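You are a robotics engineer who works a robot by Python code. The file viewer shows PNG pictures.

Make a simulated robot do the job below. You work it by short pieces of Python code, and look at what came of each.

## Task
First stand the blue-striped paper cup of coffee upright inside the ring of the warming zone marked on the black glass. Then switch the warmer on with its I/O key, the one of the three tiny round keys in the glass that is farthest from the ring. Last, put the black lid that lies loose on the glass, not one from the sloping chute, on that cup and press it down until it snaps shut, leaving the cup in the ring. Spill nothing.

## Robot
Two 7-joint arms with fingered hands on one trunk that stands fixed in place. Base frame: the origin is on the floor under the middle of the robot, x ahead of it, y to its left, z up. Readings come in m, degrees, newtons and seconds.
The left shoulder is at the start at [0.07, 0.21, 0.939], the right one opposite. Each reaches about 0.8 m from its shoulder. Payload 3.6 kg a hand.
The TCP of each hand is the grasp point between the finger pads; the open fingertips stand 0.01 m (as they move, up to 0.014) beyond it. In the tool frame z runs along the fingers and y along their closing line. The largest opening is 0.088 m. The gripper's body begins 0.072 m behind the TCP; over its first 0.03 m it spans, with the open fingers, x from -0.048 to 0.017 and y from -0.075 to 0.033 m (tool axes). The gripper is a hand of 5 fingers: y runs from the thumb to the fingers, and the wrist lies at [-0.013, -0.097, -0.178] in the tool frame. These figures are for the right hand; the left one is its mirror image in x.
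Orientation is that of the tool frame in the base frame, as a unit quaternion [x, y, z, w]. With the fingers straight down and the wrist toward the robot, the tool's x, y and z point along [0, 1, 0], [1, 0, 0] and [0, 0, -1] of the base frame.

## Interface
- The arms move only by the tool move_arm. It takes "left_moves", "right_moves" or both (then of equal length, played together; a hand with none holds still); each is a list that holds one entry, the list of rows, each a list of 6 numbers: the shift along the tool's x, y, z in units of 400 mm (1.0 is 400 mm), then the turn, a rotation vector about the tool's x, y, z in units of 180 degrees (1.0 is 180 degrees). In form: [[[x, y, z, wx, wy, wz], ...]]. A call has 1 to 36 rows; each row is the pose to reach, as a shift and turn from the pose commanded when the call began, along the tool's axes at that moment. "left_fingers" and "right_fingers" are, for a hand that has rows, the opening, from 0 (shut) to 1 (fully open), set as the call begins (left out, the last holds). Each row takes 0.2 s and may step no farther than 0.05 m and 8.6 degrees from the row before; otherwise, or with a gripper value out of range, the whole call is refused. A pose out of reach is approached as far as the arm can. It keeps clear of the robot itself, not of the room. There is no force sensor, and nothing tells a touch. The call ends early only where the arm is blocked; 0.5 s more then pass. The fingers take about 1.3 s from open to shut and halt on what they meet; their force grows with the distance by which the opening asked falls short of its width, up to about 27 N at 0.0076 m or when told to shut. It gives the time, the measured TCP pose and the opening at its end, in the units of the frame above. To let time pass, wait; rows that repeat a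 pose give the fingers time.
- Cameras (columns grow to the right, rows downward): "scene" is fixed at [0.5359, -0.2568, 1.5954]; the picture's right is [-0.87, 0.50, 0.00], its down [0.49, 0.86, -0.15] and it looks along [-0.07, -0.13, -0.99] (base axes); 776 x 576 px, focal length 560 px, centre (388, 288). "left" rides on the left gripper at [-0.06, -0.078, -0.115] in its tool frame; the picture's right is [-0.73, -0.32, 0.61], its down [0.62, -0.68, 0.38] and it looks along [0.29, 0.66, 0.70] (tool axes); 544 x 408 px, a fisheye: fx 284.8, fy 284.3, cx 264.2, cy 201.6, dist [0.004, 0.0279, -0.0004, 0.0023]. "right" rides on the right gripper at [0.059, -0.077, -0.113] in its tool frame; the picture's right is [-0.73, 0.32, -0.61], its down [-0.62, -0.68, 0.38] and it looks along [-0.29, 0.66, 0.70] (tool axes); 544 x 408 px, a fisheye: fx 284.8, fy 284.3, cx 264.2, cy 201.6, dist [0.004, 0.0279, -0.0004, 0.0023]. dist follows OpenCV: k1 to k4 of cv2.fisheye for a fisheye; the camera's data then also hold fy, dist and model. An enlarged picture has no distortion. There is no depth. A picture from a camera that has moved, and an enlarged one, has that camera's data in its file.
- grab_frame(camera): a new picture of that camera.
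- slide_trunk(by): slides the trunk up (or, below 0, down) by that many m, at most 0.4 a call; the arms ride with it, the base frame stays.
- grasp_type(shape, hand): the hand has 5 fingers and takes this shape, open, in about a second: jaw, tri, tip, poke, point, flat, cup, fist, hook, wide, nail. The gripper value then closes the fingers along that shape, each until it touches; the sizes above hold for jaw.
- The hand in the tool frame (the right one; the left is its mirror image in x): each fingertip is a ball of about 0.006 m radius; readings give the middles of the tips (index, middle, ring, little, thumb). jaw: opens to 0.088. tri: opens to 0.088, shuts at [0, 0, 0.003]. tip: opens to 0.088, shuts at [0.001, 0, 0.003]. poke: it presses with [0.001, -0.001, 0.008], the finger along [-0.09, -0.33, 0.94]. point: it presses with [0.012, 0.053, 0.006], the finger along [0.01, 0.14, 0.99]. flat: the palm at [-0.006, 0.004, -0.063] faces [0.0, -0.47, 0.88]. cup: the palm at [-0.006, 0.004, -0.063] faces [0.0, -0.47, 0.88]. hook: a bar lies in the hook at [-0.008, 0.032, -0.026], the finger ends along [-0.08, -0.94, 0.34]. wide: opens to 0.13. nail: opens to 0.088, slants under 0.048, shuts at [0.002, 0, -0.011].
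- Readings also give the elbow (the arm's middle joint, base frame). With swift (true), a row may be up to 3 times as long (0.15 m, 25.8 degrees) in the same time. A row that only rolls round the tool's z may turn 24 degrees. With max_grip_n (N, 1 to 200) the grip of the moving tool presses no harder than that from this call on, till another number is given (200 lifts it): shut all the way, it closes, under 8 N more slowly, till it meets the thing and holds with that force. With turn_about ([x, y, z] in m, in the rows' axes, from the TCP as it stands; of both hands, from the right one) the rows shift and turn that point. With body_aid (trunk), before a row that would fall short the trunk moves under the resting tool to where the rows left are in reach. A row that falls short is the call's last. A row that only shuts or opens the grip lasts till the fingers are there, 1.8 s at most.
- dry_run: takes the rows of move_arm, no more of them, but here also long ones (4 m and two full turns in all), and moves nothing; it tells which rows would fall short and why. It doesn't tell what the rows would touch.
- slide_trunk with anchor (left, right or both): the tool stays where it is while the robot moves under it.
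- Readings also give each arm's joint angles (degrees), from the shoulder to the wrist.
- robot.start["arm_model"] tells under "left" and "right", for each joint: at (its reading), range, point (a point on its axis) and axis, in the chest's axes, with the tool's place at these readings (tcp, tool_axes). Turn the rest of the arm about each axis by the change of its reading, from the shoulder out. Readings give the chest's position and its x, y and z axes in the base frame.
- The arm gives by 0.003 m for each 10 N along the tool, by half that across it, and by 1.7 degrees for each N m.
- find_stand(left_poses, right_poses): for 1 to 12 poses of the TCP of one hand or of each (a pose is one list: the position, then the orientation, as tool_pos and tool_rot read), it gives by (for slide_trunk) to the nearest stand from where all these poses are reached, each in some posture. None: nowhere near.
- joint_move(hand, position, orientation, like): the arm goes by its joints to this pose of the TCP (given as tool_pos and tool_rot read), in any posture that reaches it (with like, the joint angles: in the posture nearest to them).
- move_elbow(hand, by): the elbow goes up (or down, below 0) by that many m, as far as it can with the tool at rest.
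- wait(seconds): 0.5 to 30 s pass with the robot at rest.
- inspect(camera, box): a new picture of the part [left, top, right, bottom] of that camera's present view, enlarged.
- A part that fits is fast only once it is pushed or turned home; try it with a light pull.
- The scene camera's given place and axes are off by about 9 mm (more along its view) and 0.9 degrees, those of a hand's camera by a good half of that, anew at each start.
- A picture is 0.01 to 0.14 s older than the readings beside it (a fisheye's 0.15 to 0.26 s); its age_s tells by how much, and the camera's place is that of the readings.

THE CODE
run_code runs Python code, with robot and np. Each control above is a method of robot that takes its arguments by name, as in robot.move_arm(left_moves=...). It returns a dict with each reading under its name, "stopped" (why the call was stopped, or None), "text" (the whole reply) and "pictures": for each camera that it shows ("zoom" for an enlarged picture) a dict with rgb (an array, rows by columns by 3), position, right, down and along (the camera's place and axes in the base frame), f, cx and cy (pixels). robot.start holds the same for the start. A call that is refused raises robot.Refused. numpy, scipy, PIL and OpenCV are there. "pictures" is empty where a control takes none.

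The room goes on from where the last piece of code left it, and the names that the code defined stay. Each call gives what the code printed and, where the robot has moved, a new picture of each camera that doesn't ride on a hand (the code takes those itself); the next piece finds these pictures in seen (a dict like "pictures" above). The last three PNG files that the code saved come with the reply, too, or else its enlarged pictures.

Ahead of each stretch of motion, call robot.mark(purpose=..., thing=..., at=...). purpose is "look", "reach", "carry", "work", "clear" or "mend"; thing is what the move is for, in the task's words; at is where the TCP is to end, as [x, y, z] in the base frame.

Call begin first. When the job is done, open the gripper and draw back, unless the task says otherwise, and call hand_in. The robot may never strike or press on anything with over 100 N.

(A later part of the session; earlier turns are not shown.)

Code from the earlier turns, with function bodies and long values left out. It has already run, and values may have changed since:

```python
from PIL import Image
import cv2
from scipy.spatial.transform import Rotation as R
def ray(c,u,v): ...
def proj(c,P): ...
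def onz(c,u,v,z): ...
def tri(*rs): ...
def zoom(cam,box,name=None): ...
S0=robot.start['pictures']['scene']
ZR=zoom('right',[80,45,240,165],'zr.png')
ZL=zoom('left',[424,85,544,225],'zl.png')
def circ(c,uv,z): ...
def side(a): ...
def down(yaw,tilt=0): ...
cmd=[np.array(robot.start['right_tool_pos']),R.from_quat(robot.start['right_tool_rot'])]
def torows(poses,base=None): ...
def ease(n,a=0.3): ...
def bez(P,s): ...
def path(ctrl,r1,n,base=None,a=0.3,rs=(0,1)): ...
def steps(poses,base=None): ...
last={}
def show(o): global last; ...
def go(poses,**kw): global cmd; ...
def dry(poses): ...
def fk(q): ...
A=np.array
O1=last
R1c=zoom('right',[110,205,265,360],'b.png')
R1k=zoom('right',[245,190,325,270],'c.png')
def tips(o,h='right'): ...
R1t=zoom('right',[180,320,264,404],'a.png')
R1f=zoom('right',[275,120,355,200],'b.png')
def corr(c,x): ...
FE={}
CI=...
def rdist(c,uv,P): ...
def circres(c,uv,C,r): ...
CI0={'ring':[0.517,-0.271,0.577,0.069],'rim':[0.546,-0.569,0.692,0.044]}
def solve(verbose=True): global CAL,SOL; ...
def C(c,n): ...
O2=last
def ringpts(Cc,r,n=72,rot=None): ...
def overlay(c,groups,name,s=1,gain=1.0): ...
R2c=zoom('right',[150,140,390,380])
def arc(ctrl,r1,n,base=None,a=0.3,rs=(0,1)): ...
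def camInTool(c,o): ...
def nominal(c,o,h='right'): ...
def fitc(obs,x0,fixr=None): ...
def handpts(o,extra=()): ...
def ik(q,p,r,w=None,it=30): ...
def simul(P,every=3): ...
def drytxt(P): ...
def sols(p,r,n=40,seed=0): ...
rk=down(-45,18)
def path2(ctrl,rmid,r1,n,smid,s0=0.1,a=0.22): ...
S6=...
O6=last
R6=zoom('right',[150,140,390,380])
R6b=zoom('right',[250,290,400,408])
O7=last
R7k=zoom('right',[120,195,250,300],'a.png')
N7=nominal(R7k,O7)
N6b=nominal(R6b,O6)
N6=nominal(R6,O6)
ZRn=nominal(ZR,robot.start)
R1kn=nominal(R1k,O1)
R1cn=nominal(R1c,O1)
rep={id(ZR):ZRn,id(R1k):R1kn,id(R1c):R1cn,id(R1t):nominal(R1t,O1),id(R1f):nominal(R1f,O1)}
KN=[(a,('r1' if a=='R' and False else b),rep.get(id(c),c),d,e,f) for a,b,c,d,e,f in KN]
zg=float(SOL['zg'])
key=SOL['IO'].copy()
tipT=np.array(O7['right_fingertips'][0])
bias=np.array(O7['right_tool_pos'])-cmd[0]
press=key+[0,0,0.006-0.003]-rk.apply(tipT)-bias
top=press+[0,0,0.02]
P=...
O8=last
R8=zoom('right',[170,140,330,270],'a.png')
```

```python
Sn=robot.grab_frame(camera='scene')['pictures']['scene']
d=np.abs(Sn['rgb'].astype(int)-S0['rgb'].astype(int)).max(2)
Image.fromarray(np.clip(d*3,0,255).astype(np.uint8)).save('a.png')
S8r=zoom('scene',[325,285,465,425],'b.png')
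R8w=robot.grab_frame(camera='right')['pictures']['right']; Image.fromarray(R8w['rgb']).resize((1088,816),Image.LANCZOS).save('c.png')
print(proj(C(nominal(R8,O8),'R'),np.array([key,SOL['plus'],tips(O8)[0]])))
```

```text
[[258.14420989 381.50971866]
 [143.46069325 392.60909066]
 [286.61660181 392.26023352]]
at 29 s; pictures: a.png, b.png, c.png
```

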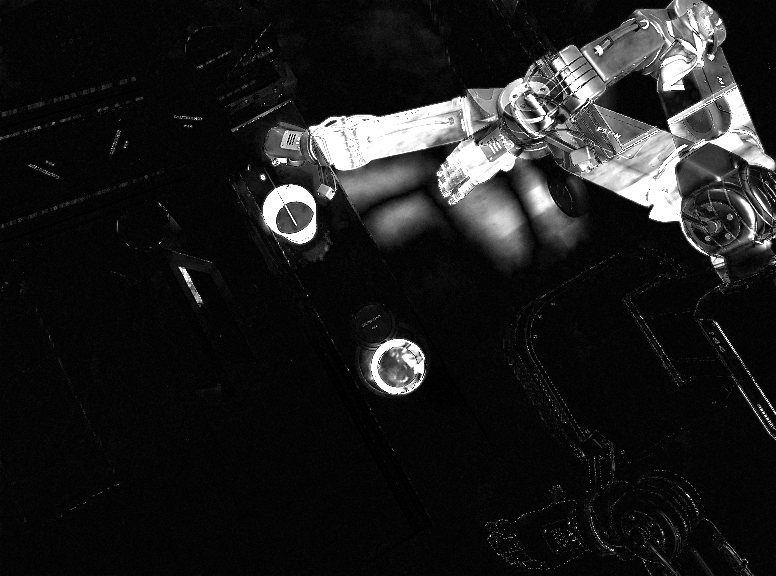

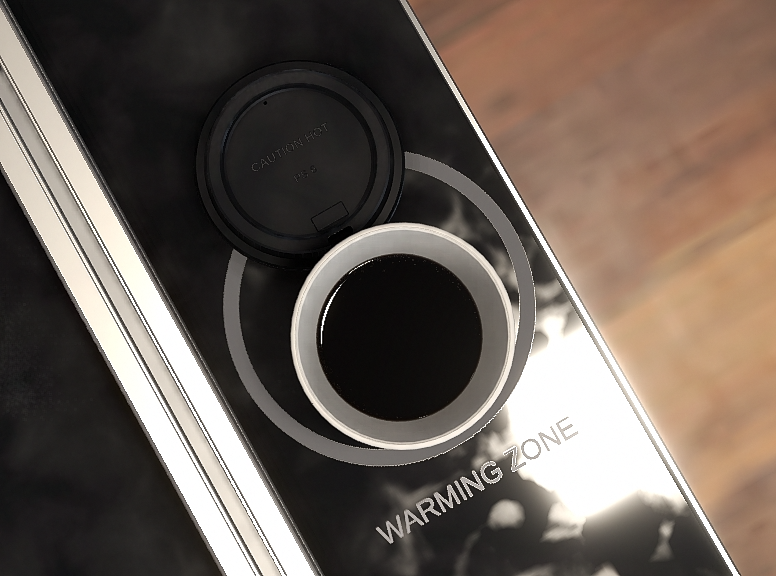

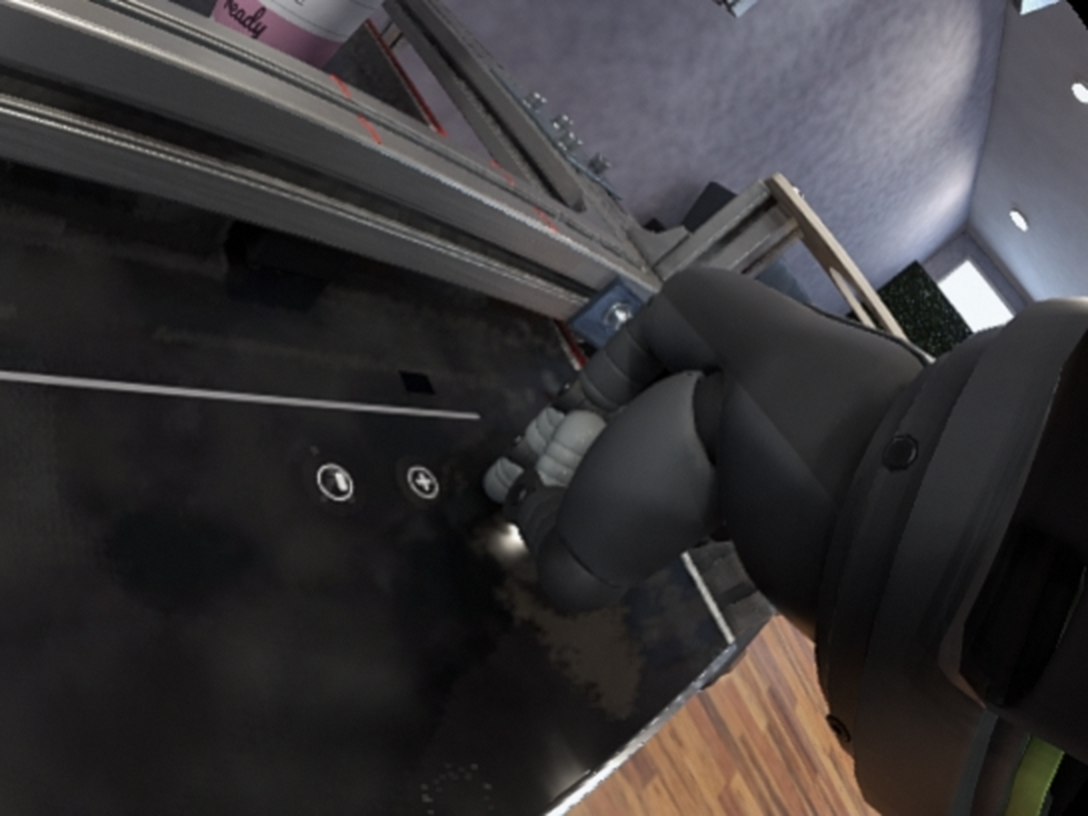

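```python
up=press+[-0.012,0.025,0.065]
robot.mark(purpose='clear',thing='I/O key of the warmer',at=[float(x) for x in up])
P=arc([press+[0,0,0.04],up],rk,5,a=0.4)
o=go(P); O9=last
R9=zoom('right',[140,190,320,340],'a.png')
S9=zoom('scene',[235,130,325,220],'b.png')
```

```text
t 30.7 stopped None pos [ 0.5141 -0.6777  0.6507] err mm [ 1.7  0.3 -0.2] rot err [-0.21  0.04  0.1 ] w 0.0001
 joints [17.6, 74.0, -25.5, 72.6, 29.8, -39.3, 61.6] elbow [0.1234, -0.5015, 0.8555] chest [0.0032, -0.001, 0.9384]
 tips [[0.0022, 0.0011, 0.003], [-0.0075, -0.0028, -0.0397], [-0.0207, -0.0064, -0.0453], [-0.0309, -0.008, -0.0523], [0.0049, -0.0031, -0.0355]]
at 31 s; pictures: scene, a.png, b.png
```

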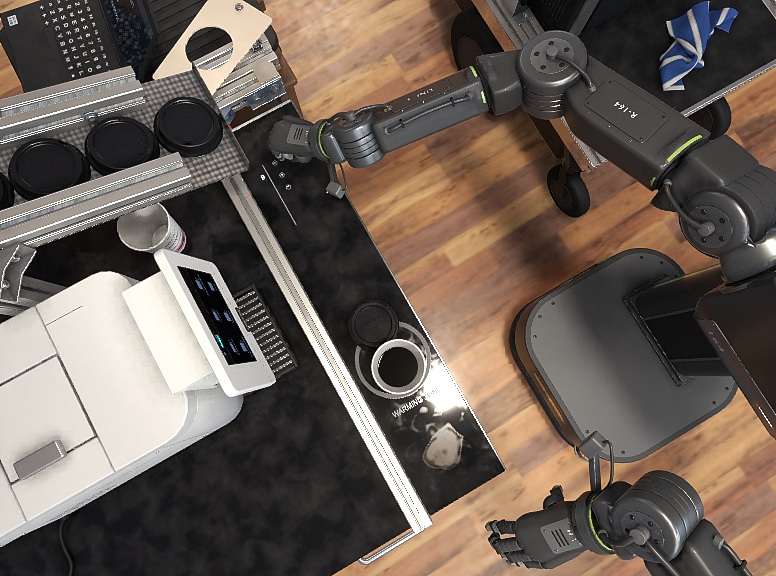

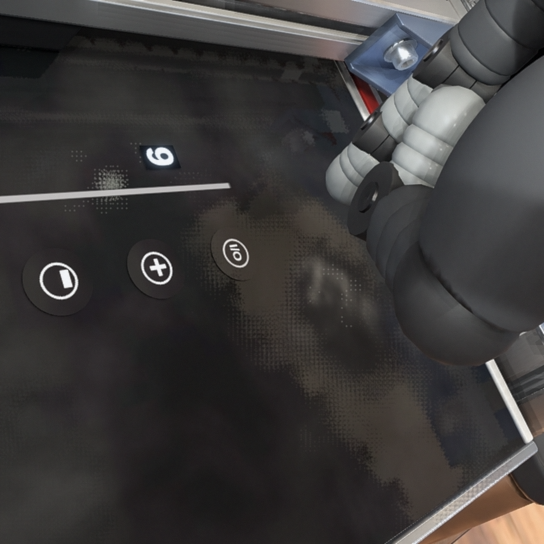

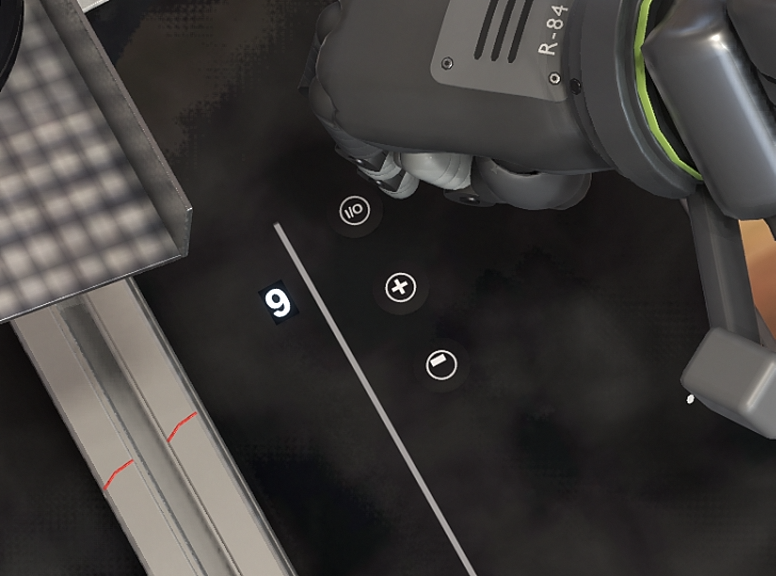

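```python
def gam(c,box,s,g_=2.2):
    im=c['rgb'][box[1]:box[3],box[0]:box[2]]
    d=dict(c); d['rgb']=cv2.resize((255*np.clip(im/255.*1.6,0,1)**(1/g_*1.4)).astype(np.uint8),None,fx=s,fy=s,interpolation=cv2.INTER_CUBIC)
    d['f']=c['f']*s; d['cx']=(c['cx']-box[0]+0.5)*s-0.5; d['cy']=(c['cy']-box[1]+0.5)*s-0.5
    return d
G1=gam(C(ZRn,'R'),(315,295,495,470),5); Image.fromarray(G1['rgb']).save('a.png')
G2=gam(C(ZL,'L'),(310,60,544,300),4); Image.fromarray(G2['rgb']).save('b.png')
SL=zoom('scene',[343,295,407,355]); G3=gam(C(SL,'S'),(0,0,776,576),1); Image.fromarray(G3['rgb']).save('c.png')
```

```text
at 31 s; pictures: a.png, b.png, c.png
```

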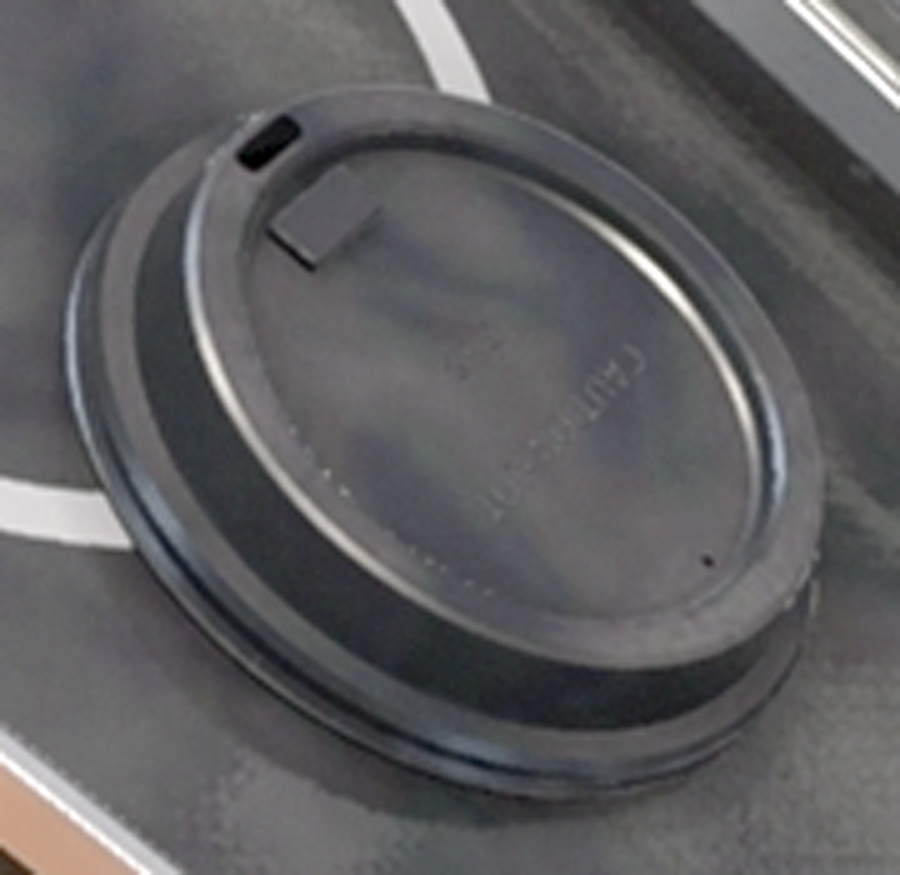

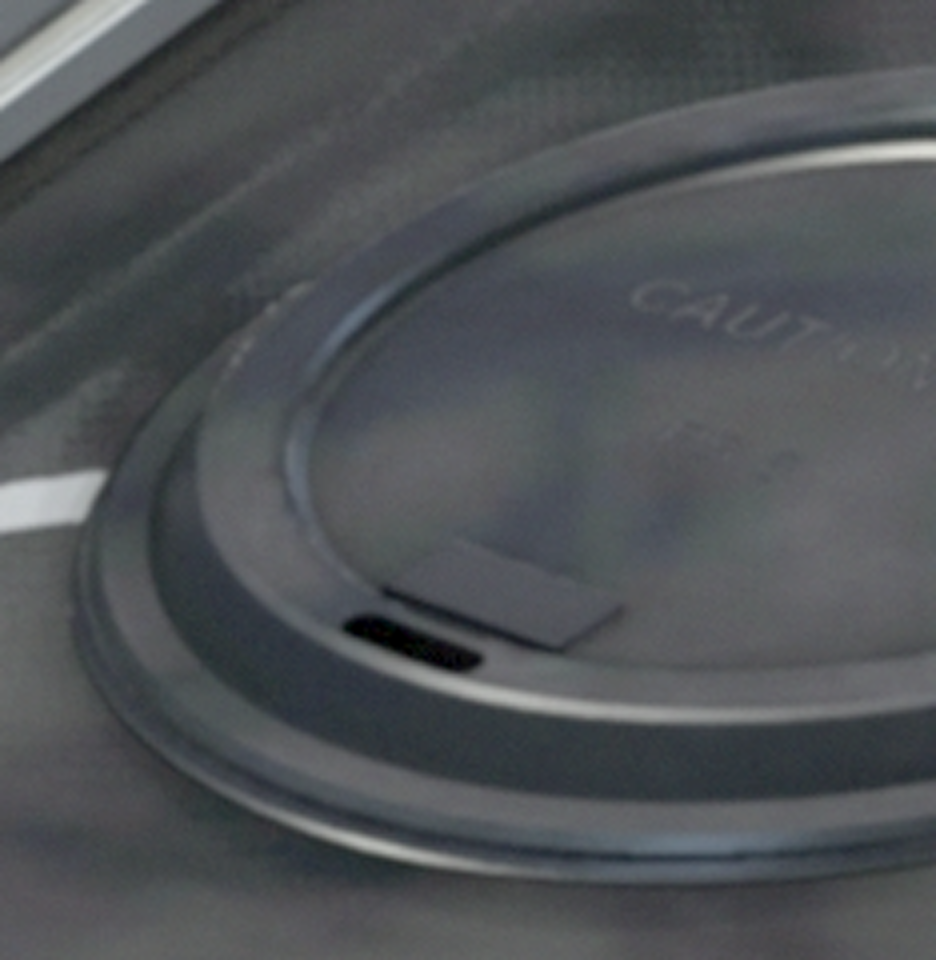

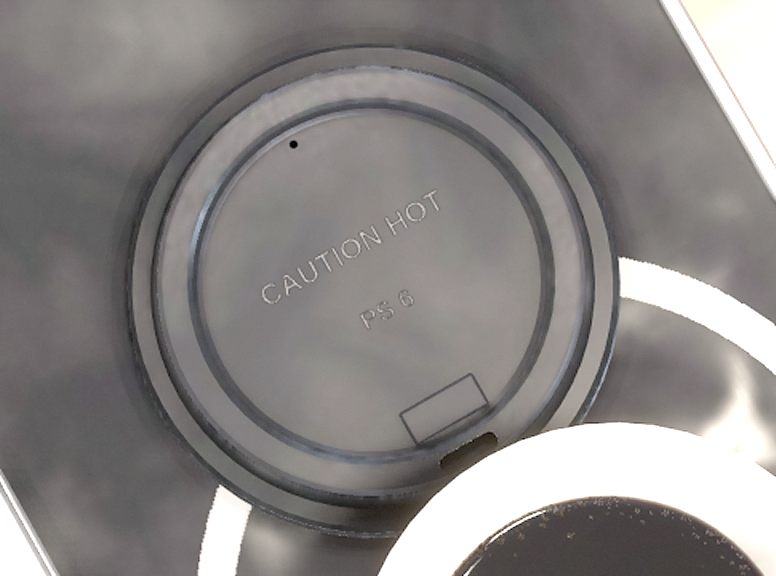

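```python
top_=fitc([(G1,[(187,270),(230,405),(370,565),(640,668),(823,490),(700,225),(380,88)]),(G2,[(198,470),(350,670),(700,722),(900,715),(500,175),(900,68)]),(G3,[(160,283),(587,283),(373,68),(373,495)])],[0.52,-0.34,0.598,0.039]); print('top',top_)
foot=fitc([(G1,[(135,310),(200,495),(400,675),(600,731),(740,700)]),(G2,[(150,530),(250,685),(450,770),(700,802),(900,790)]),(G3,[(152,290),(594,290)])],[0.52,-0.34,0.588,0.041]); print('foot',foot)
sk=fitc([(G1,[(65,340),(130,545),(330,730),(560,800),(740,735)]),(G2,[(73,580),(200,785),(450,872),(680,885),(900,872)]),(G3,[(127,290),(620,290),(374,43)])],[0.52,-0.34,0.581,0.046]); print('skirt',sk)
print(zg,SOL['rim2'])
```

```text
top (array([ 0.5206, -0.3397,  0.5972,  0.0404]), array([ 0.4,  0.6,  0.5, -0.2, -0.1, -1. ,  0.7,  0.2, -1.6,  0.7, -0.4,  0.6, -0.5,  0.5, -0.1, -0.2,  0.6,  0. ]))
foot (array([ 0.5202, -0.3404,  0.5878,  0.0429]), array([ 0.1,  0.4,  0.5,  0.4, -0.9, -0.7,  0.8,  0.4, -0.6, -1. ,  1. ,  1. ,  0. ]))
skirt (array([ 0.5205, -0.3398,  0.5782,  0.0472]), array([ 0. , -0.2,  0.1,  0.1,  0.4,  0.1, -0.2, -0.2,  0.6, -0.3, -0.2,  0.2, -0.4,  0. ]))
0.5797763382016561 [ 0.52011038 -0.25188334  0.69282109  0.04441714]
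at 31 s; pictures: none, as the robot has not moved
```

```python
lid=np.array([0.5205,-0.3398]); zt=0.5806
rd=down(0)
gl=np.array([lid[0],lid[1]+0.004,zt+0.0165])
prel=gl+[0,0,0.028]
robot.mark(purpose='reach',thing='black lid lying loose on the glass',at=[float(x) for x in gl])
P=arc([A([0.51,-0.55,0.68]),A([0.518,-0.36,0.69]),prel+[0,0,0.04],prel],rd,15,a=0.35,rs=(0,0.8)); print(steps(P))
print(np.array([p for p,r in P]).round(3))
t=drytxt(P+[(gl,rd),(gl+[0,-0.02,0.01],rd),(gl+[0,-0.02,0.14],rd),(A([0.52,-0.248,0.73]),rd),(A([0.52,-0.248,0.695]),rd)]); print(t)
if t.startswith('every'):
    o=robot.grasp_type(shape='wide',hand='right')
    o=go(P,right_fingers=0.78); O10=last
    R10=robot.grab_frame(camera='right')['pictures']['right']; Image.fromarray(R10['rgb']).resize((1088,816),Image.LANCZOS).save('a.png')
    S10=zoom('scene',[325,265,475,415],'b.png')
```

```text
(np.float64(0.03788075900261313), np.float64(6.191318396284349))
[[ 0.512 -0.675  0.652]
 [ 0.512 -0.664  0.654]
 [ 0.512 -0.646  0.657]
 [ 0.512 -0.621  0.662]
 [ 0.512 -0.589  0.666]
 [ 0.513 -0.552  0.671]
 [ 0.514 -0.514  0.674]
 [ 0.515 -0.476  0.676]
 [ 0.516 -0.438  0.676]
 [ 0.517 -0.401  0.673]
 [ 0.519 -0.369  0.666]
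 [ 0.52  -0.347  0.654]
 [ 0.52  -0.338  0.639]
 [ 0.52  -0.336  0.629]
 [ 0.52  -0.336  0.625]]
every row is in reach
t 35.1 stopped None pos [ 0.521  -0.3364  0.6263] err mm [ 0.5 -0.6  1.2] rot err [ 0.16 -0.16  0.16] w 0.1001
 joints [25.3, 62.5, -33.8, 107.6, 44.1, -60.7, 35.9] elbow [0.1606, -0.4762, 0.8097] chest [0.0028, -0.0012, 0.9394]
 tips [[0.005, 0.0558, -0.001], [-0.0091, 0.0571, -0.0003], [-0.0226, 0.0578, -0.0042], [-0.0358, 0.0553, -0.0207], [0.0001, -0.0571, -0.0019]]
at 35 s; pictures: scene, a.png, b.png
```

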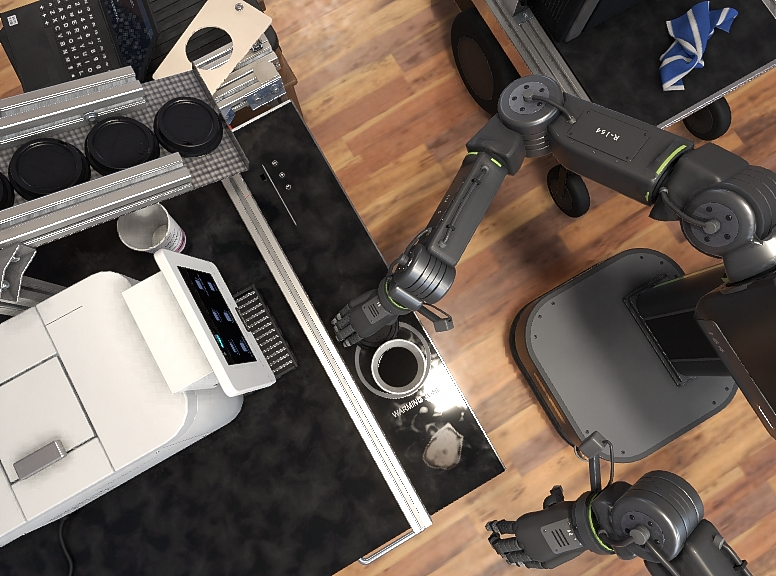

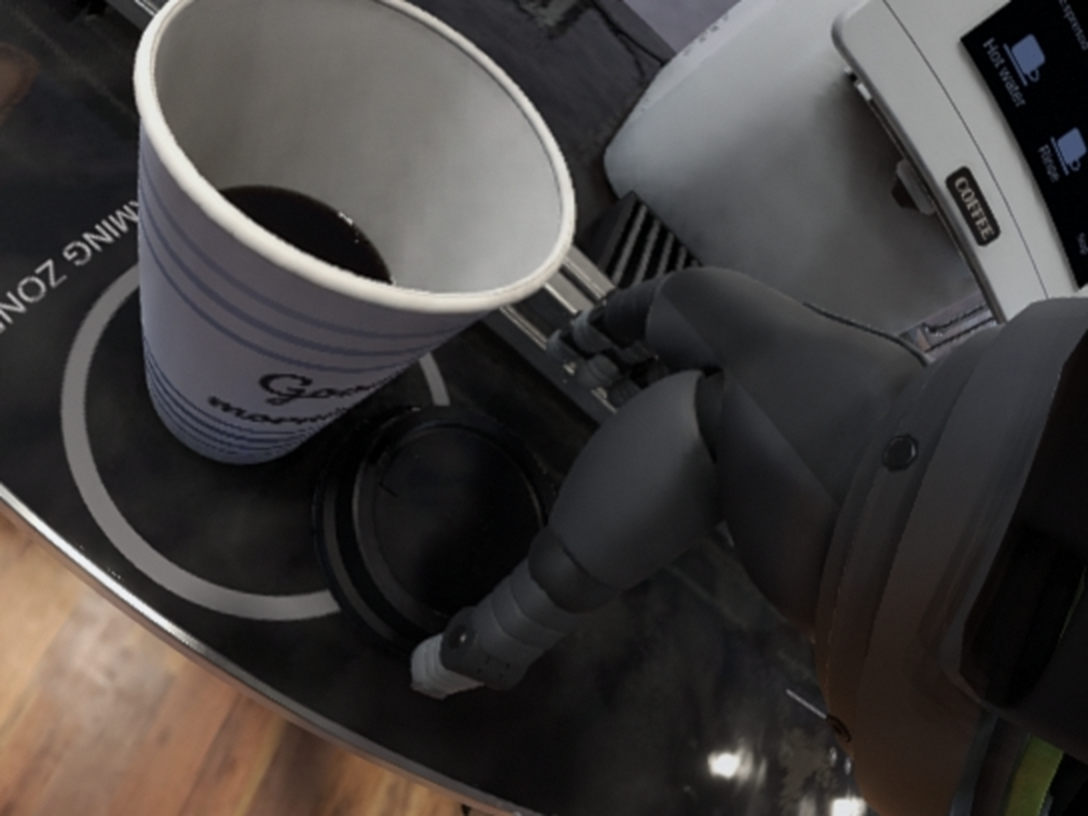

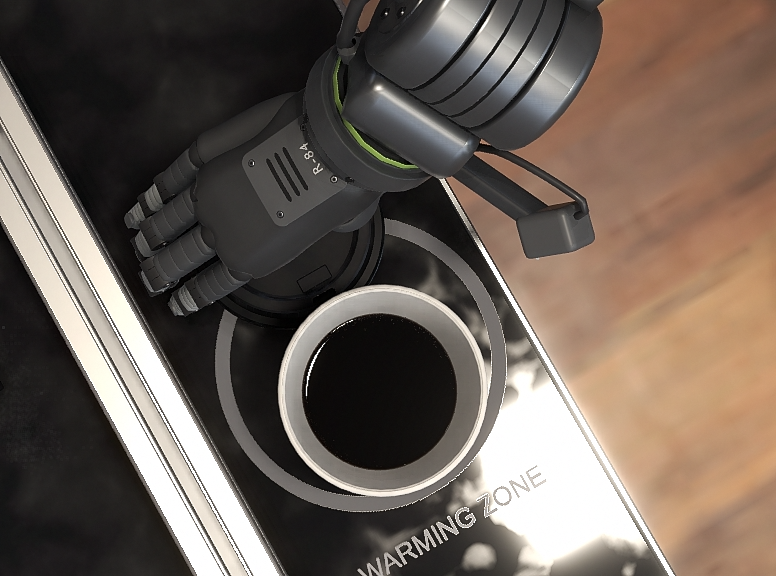

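```python
R10l=zoom('right',[140,185,300,345]); N10=nominal(R10l,O10)
lidm=lambda c,z:[ringpts([*c,z+0.0005],0.0465),ringpts([*c,z+0.0078],0.042),ringpts([*c,z+0.018],0.040)]
overlay(C(N10,'R'),lidm(lid,zg)+[ringpts(SOL['ring'][:3],0.0695)],'a.png',s=2,gain=2.0)
R10c=zoom('right',[55,0,300,245]); N10c=nominal(R10c,O10)
overlay(C(N10c,'R'),[ringpts(SOL['rim2'][:3],0.0444),ringpts([*SOL['rim2'][:2],zg],0.0305)],'b.png',s=2)
print(camInTool(R10l,O10))
```

```text
(array([ 0.0597, -0.0751, -0.1138]), array([-0.29  ,  0.6557,  0.697 ]), array([-0.7263,  0.3234, -0.6064]))
at 35 s; pictures: a.png, b.png
```

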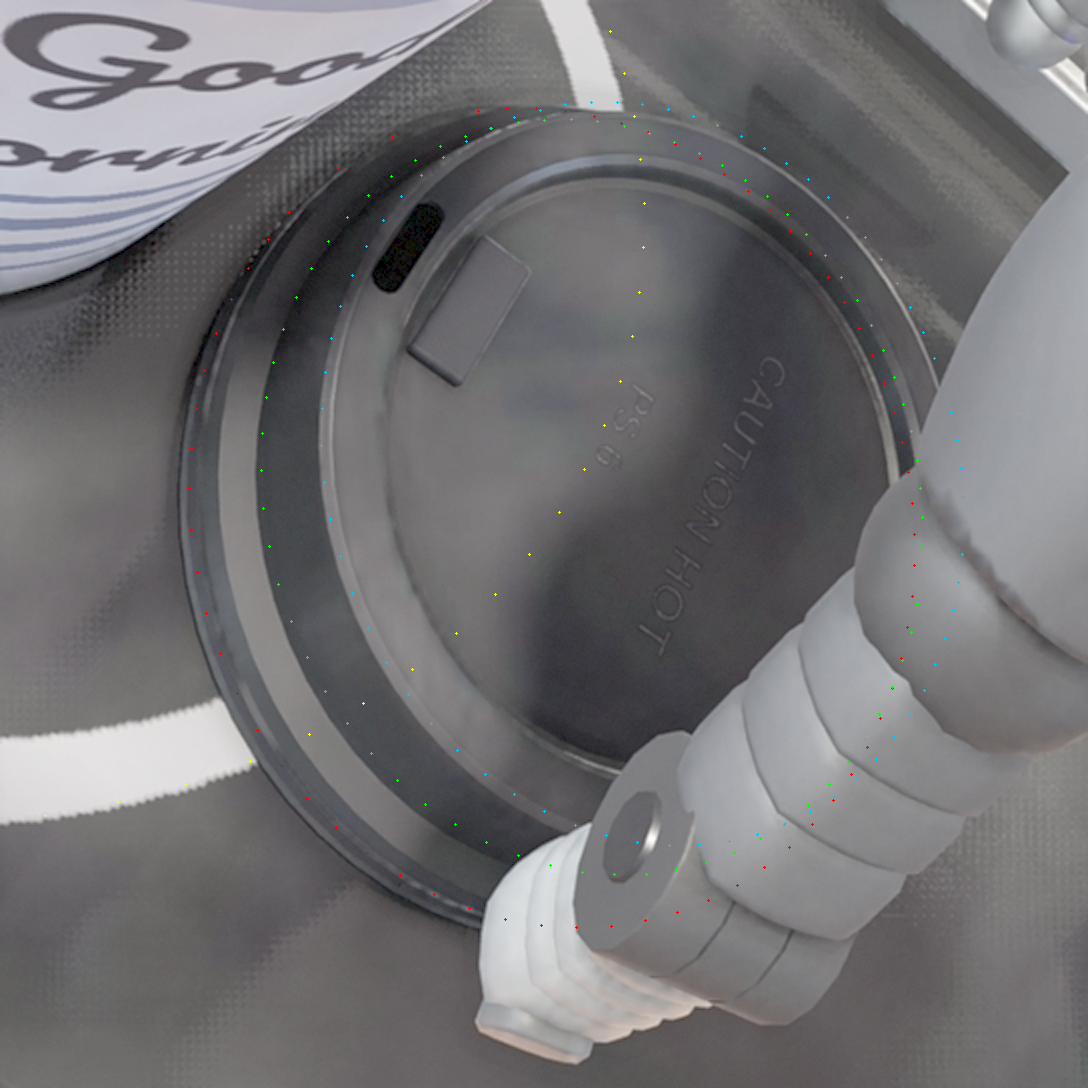

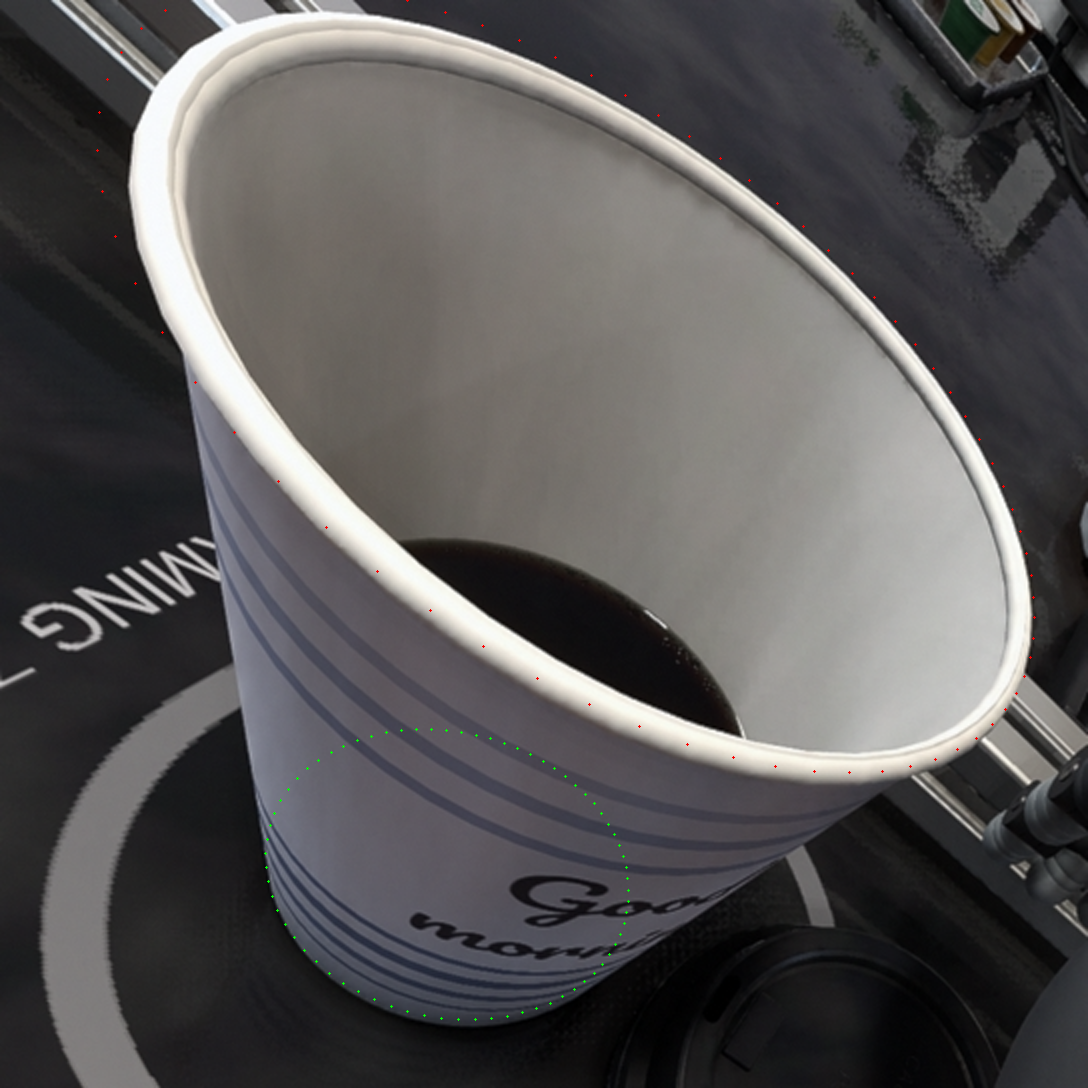

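```python
glc=np.array([0.5203,-0.3355,0.5954])
o=go(path([glc],rd,4,a=0.45))
o=go([tuple(cmd)],right_fingers=0.0,max_grip_n=10); O11=last
print(tips(O11), 'radii',np.linalg.norm(tips(O11)[:,:2]-lid,axis=1))
R11=zoom('right',[150,140,330,350]); N11=nominal(R11,O11)
overlay(C(N11,'R'),lidm(lid,zg),'a.png',s=2,gain=2.0)
S11=zoom('scene',[325,265,475,415],'b.png')
```

```text
t 36.3 stopped None pos [ 0.5195 -0.3347  0.5961] err mm [-0.8  0.8  0.7] rot err [ 0.24 -0.08  0.16] w 0.1001
 joints [22.9, 60.5, -35.0, 104.8, 40.9, -57.2, 36.1] elbow [0.1571, -0.4683, 0.7951] chest [0.0028, -0.0012, 0.9394]
 tips [[0.005, 0.0558, -0.001], [-0.0091, 0.0571, -0.0003], [-0.0226, 0.0578, -0.0042], [-0.0358, 0.0553, -0.0207], [0.0001, -0.0571, -0.0019]]
t 37.8 stopped None pos [ 0.5194 -0.3347  0.5966] err mm [-0.9  0.8  1.2] rot err [ 0.16 -0.16  0.16] w 0.0774
 joints [22.9, 60.5, -35.0, 104.9, 40.8, -57.2, 36.1] elbow [0.1571, -0.4683, 0.7951] chest [0.0027, -0.0011, 0.9394]
 tips [[0.0048, 0.0429, 0.004], [-0.0095, 0.043, 0.0027], [-0.0229, 0.0401, 0.0001], [-0.0363, 0.0503, -0.0162], [-0.0001, -0.0481, 0.0016]]
[[ 0.56229736 -0.32976752  0.59273512]
 [ 0.56243419 -0.34407081  0.593995  ]
 [ 0.55956483 -0.35748626  0.59654891]
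 [ 0.56975667 -0.37090351  0.61283982]
 [ 0.47130519 -0.33493134  0.59486347]] radii [0.04298453 0.04215112 0.04288199 0.05825502 0.04943514]
at 38 s; pictures: scene, a.png, b.png
```

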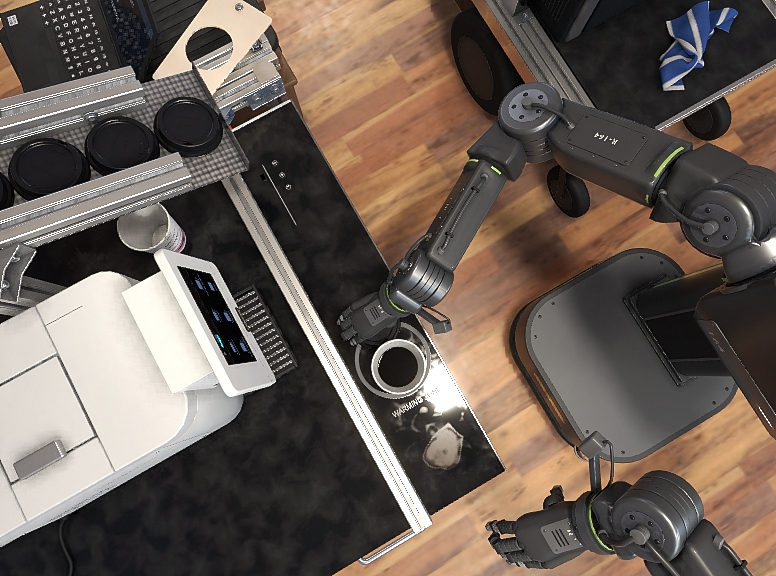

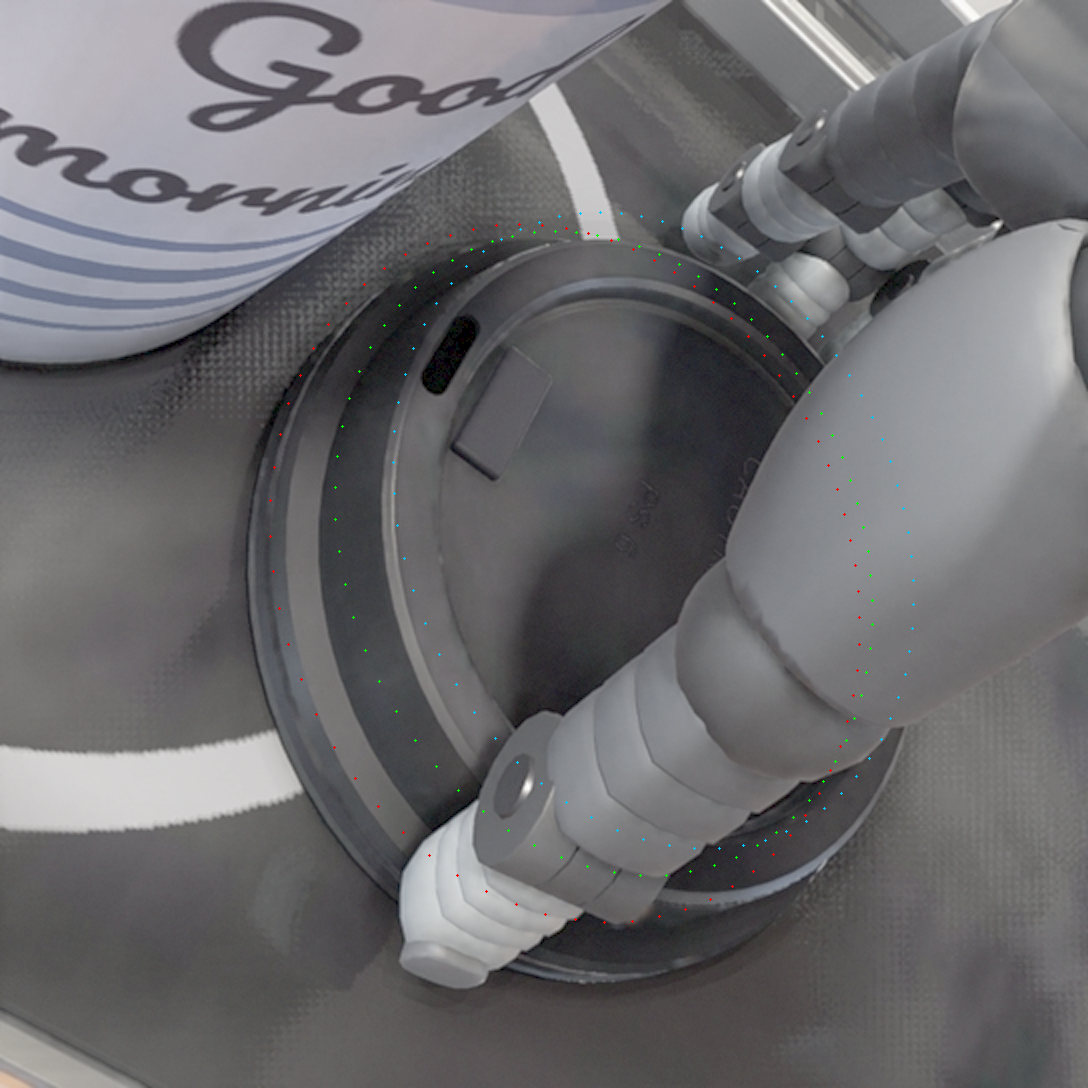

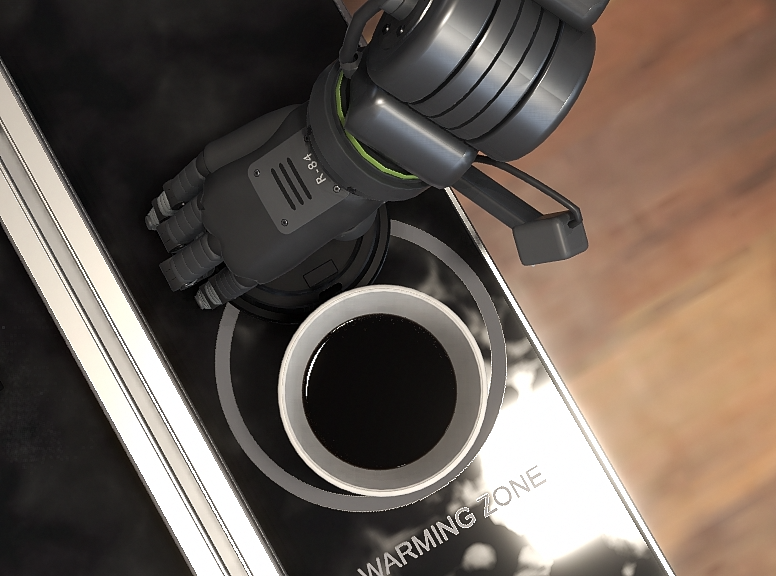

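```python
c11=C(N11,'R')
f1=fitc([(c11,np.array([(382,520),(400,630),(470,770),(610,240),(700,262),(790,335),(500,266),(720,905),(820,868)])/2)],[0.518,-0.34,0.5975,0.040],fixr=0.040); print(f1)
f2=fitc([(c11,np.array([(248,570),(275,725),(370,872),(590,982),(300,365)])/2)],[0.518,-0.34,0.58,0.0467],fixr=0.0467); print(f2)
rimc=SOL['rim2'][:2].copy()
offL=np.array([-0.002,-0.0053])
hov=np.array([*(rimc-offL),0.695+0.016+0.016])
robot.mark(purpose='carry',thing='black lid',at=[float(hov[0]),float(hov[1]),0.708])
p0=cmd[0].copy()
P=arc([p0+[0,-0.02,0.03],p0+[0,-0.04,0.10],p0+[0,-0.05,0.185],hov+[0,-0.03,0.035],hov+[0,0,0.022],hov],rd,15,a=0.3); print(steps(P))
gap=[]
for p,r in P:
    lc=p[:2]+offL; zb=p[2]-0.0165; dh=np.linalg.norm(lc-rimc)-0.0465
    rc=0.031+0.0135*np.clip((zb+0.018-zg)/0.114,0,1)
    gap.append((round(dh-rc,3),round(zb-0.695,3)))
print(gap)
ok=all(a>0.008 or b>0.012 for a,b in gap[1:]); t=drytxt(P); print(ok,t)
if ok and t.startswith('every'):
    o=go(P); O12=last
    R12=zoom('right',[150,140,350,380]); N12=nominal(R12,O12)
    Image.fromarray(gam(N12,(0,0,544,544),2,1.9)['rgb']).save('a.png')
    S12=zoom('scene',[345,310,455,420],'b.png')
    L12=zoom('left',[444,50,544,200]); Image.fromarray(gam(L12,(0,0,544,544),2,1.9)['rgb']).save('c.png')
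```

```text
(array([ 0.5146, -0.3409,  0.5994,  0.04  ]), array([ 0. ,  0.1,  0.3, -0.2, -0.3,  0.8, -0.3, -0. , -0.3,  0. ]))
(array([ 0.5136, -0.3395,  0.5846,  0.0467]), array([ 0.1, -0.2,  0.2, -0. ,  0. ,  0. ]))
(np.float64(0.02443995071130658), np.float64(2.5444437451708134e-14))
[(np.float64(0.011), np.float64(-0.114)), (np.float64(0.014), np.float64(-0.107)), (np.float64(0.018), np.float64(-0.094)), (np.float64(0.022), np.float64(-0.076)), (np.float64(0.024), np.float64(-0.053)), (np.float64(0.023), np.float64(-0.029)), (np.float64(0.018), np.float64(-0.005)), (np.float64(0.007), np.float64(0.017)), (np.float64(-0.012), np.float64(0.033)), (np.float64(-0.035), np.float64(0.04)), (np.float64(-0.059), np.float64(0.039)), (np.float64(-0.077), np.float64(0.034)), (np.float64(-0.088), np.float64(0.026)), (np.float64(-0.091), np.float64(0.018)), (np.float64(-0.091), np.float64(0.016))]
True every row is in reach
t 41.3 stopped None pos [ 0.5237 -0.2477  0.7276] err mm [ 1.6 -1.1  0.6] rot err [ 0.08 -0.08  0.16] w 0.0771
 joints [60.2, 61.5, -60.1, 117.9, 49.9, -76.0, 53.1] elbow [0.2256, -0.4699, 0.8653] chest [0.0011, -0.0023, 0.9371]
 tips [[0.0046, 0.041, 0.0045], [-0.0086, 0.0422, 0.0019], [-0.0234, 0.0392, 0.0], [-0.0363, 0.0487, -0.0178], [-0.0001, -0.0481, 0.0016]]
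at 41 s; pictures: scene, a.png, b.png, c.png
```

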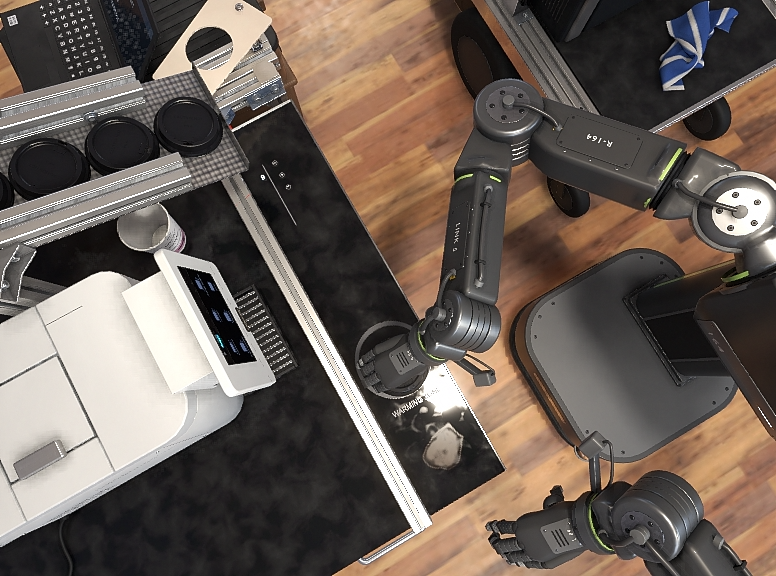

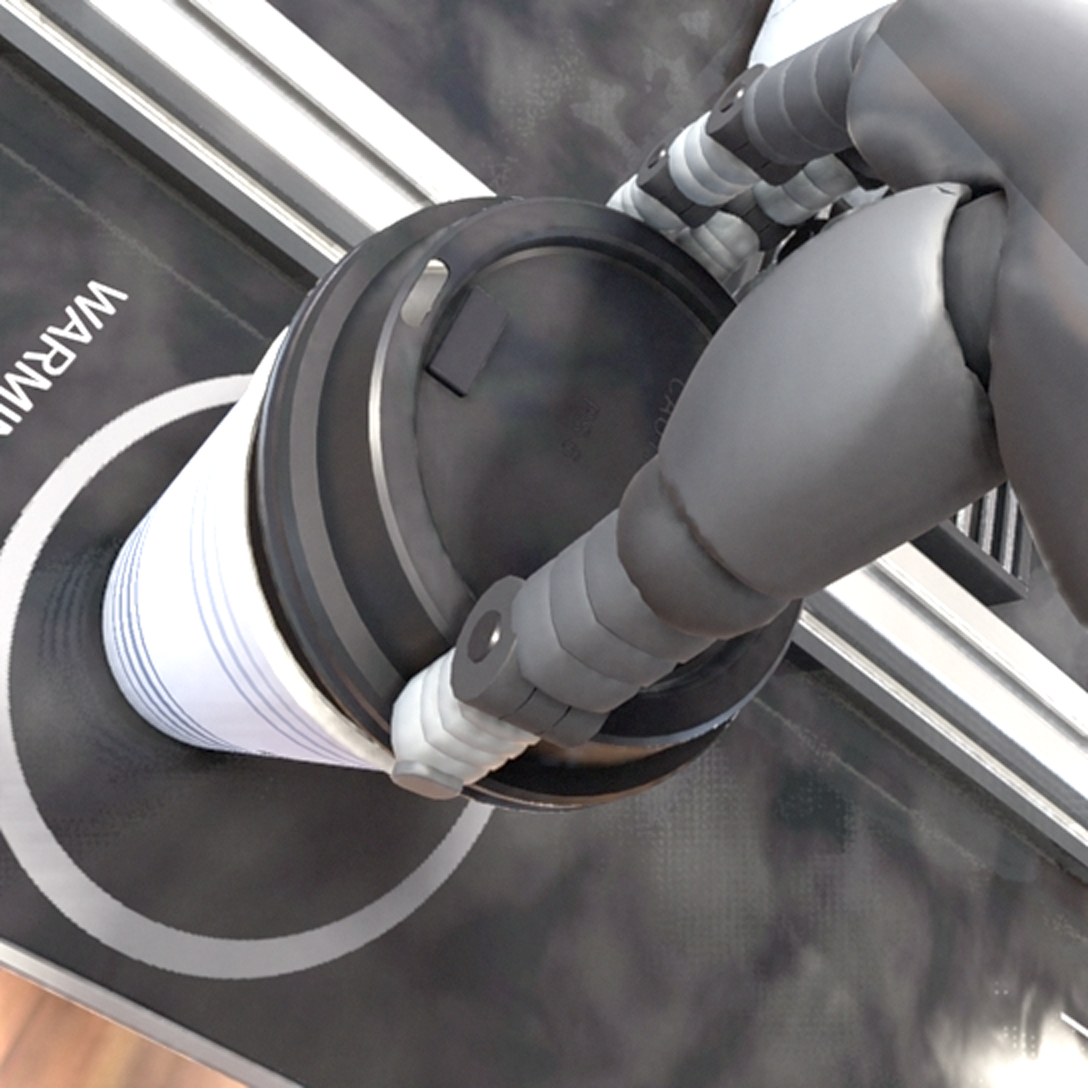

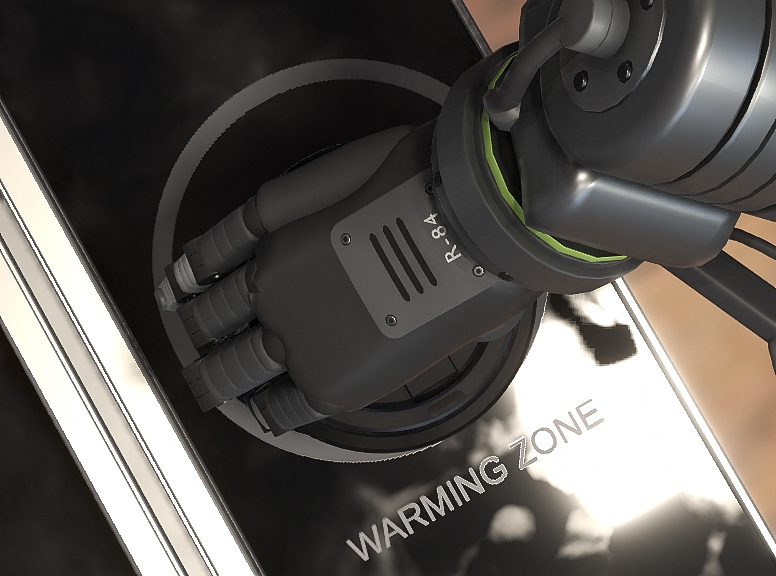

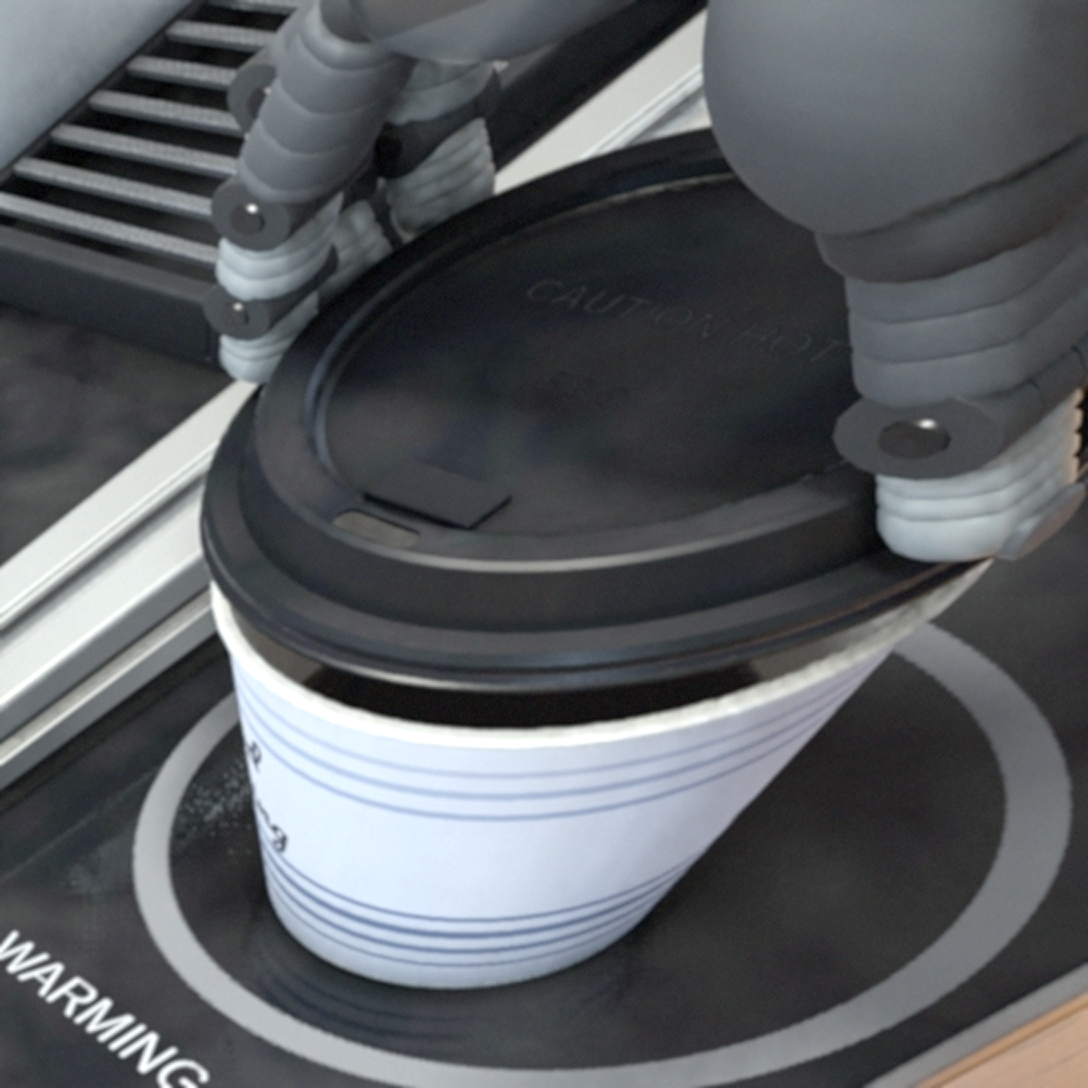

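```python
S12b=zoom('scene',[362,332,442,404]); G12s=gam(C(S12b,'S'),(0,0,776,576),1,2.4)
G12r=gam(C(N12,'R'),(0,0,544,544),2,1.9); G12l=gam(C(L12,'L'),(0,0,544,544),2,1.9)
lc=np.array([*(np.array(O12['right_tool_pos'])[:2]+[-0.004,-0.0053]),O12['right_tool_pos'][2]-0.0165])
def lidc(lc,rot=None):
    rot=rot or R.identity()
    return [ringpts(lc+rot.apply([0,0,h]),r_,rot=rot) for h,r_ in ((0.0005,0.0467),(0.008,0.042),(0.018,0.040))]
print(lc,rimc)
overlay(G12s,lidc(lc)+[ringpts(SOL['rim2'][:3],0.0444)],'a.png',s=1.5)
overlay(G12r,lidc(lc)+[ringpts(SOL['rim2'][:3],0.0444),ringpts(SOL['ring'][:3],0.0695)],'b.png')
overlay(G12l,lidc(lc)+[ringpts(SOL['rim2'][:3],0.0444),ringpts(SOL['ring'][:3],0.0695)],'c.png')
```

```text
[ 0.5197 -0.253   0.7111] [ 0.52011038 -0.25188334]
at 41 s; pictures: a.png, b.png, c.png
```

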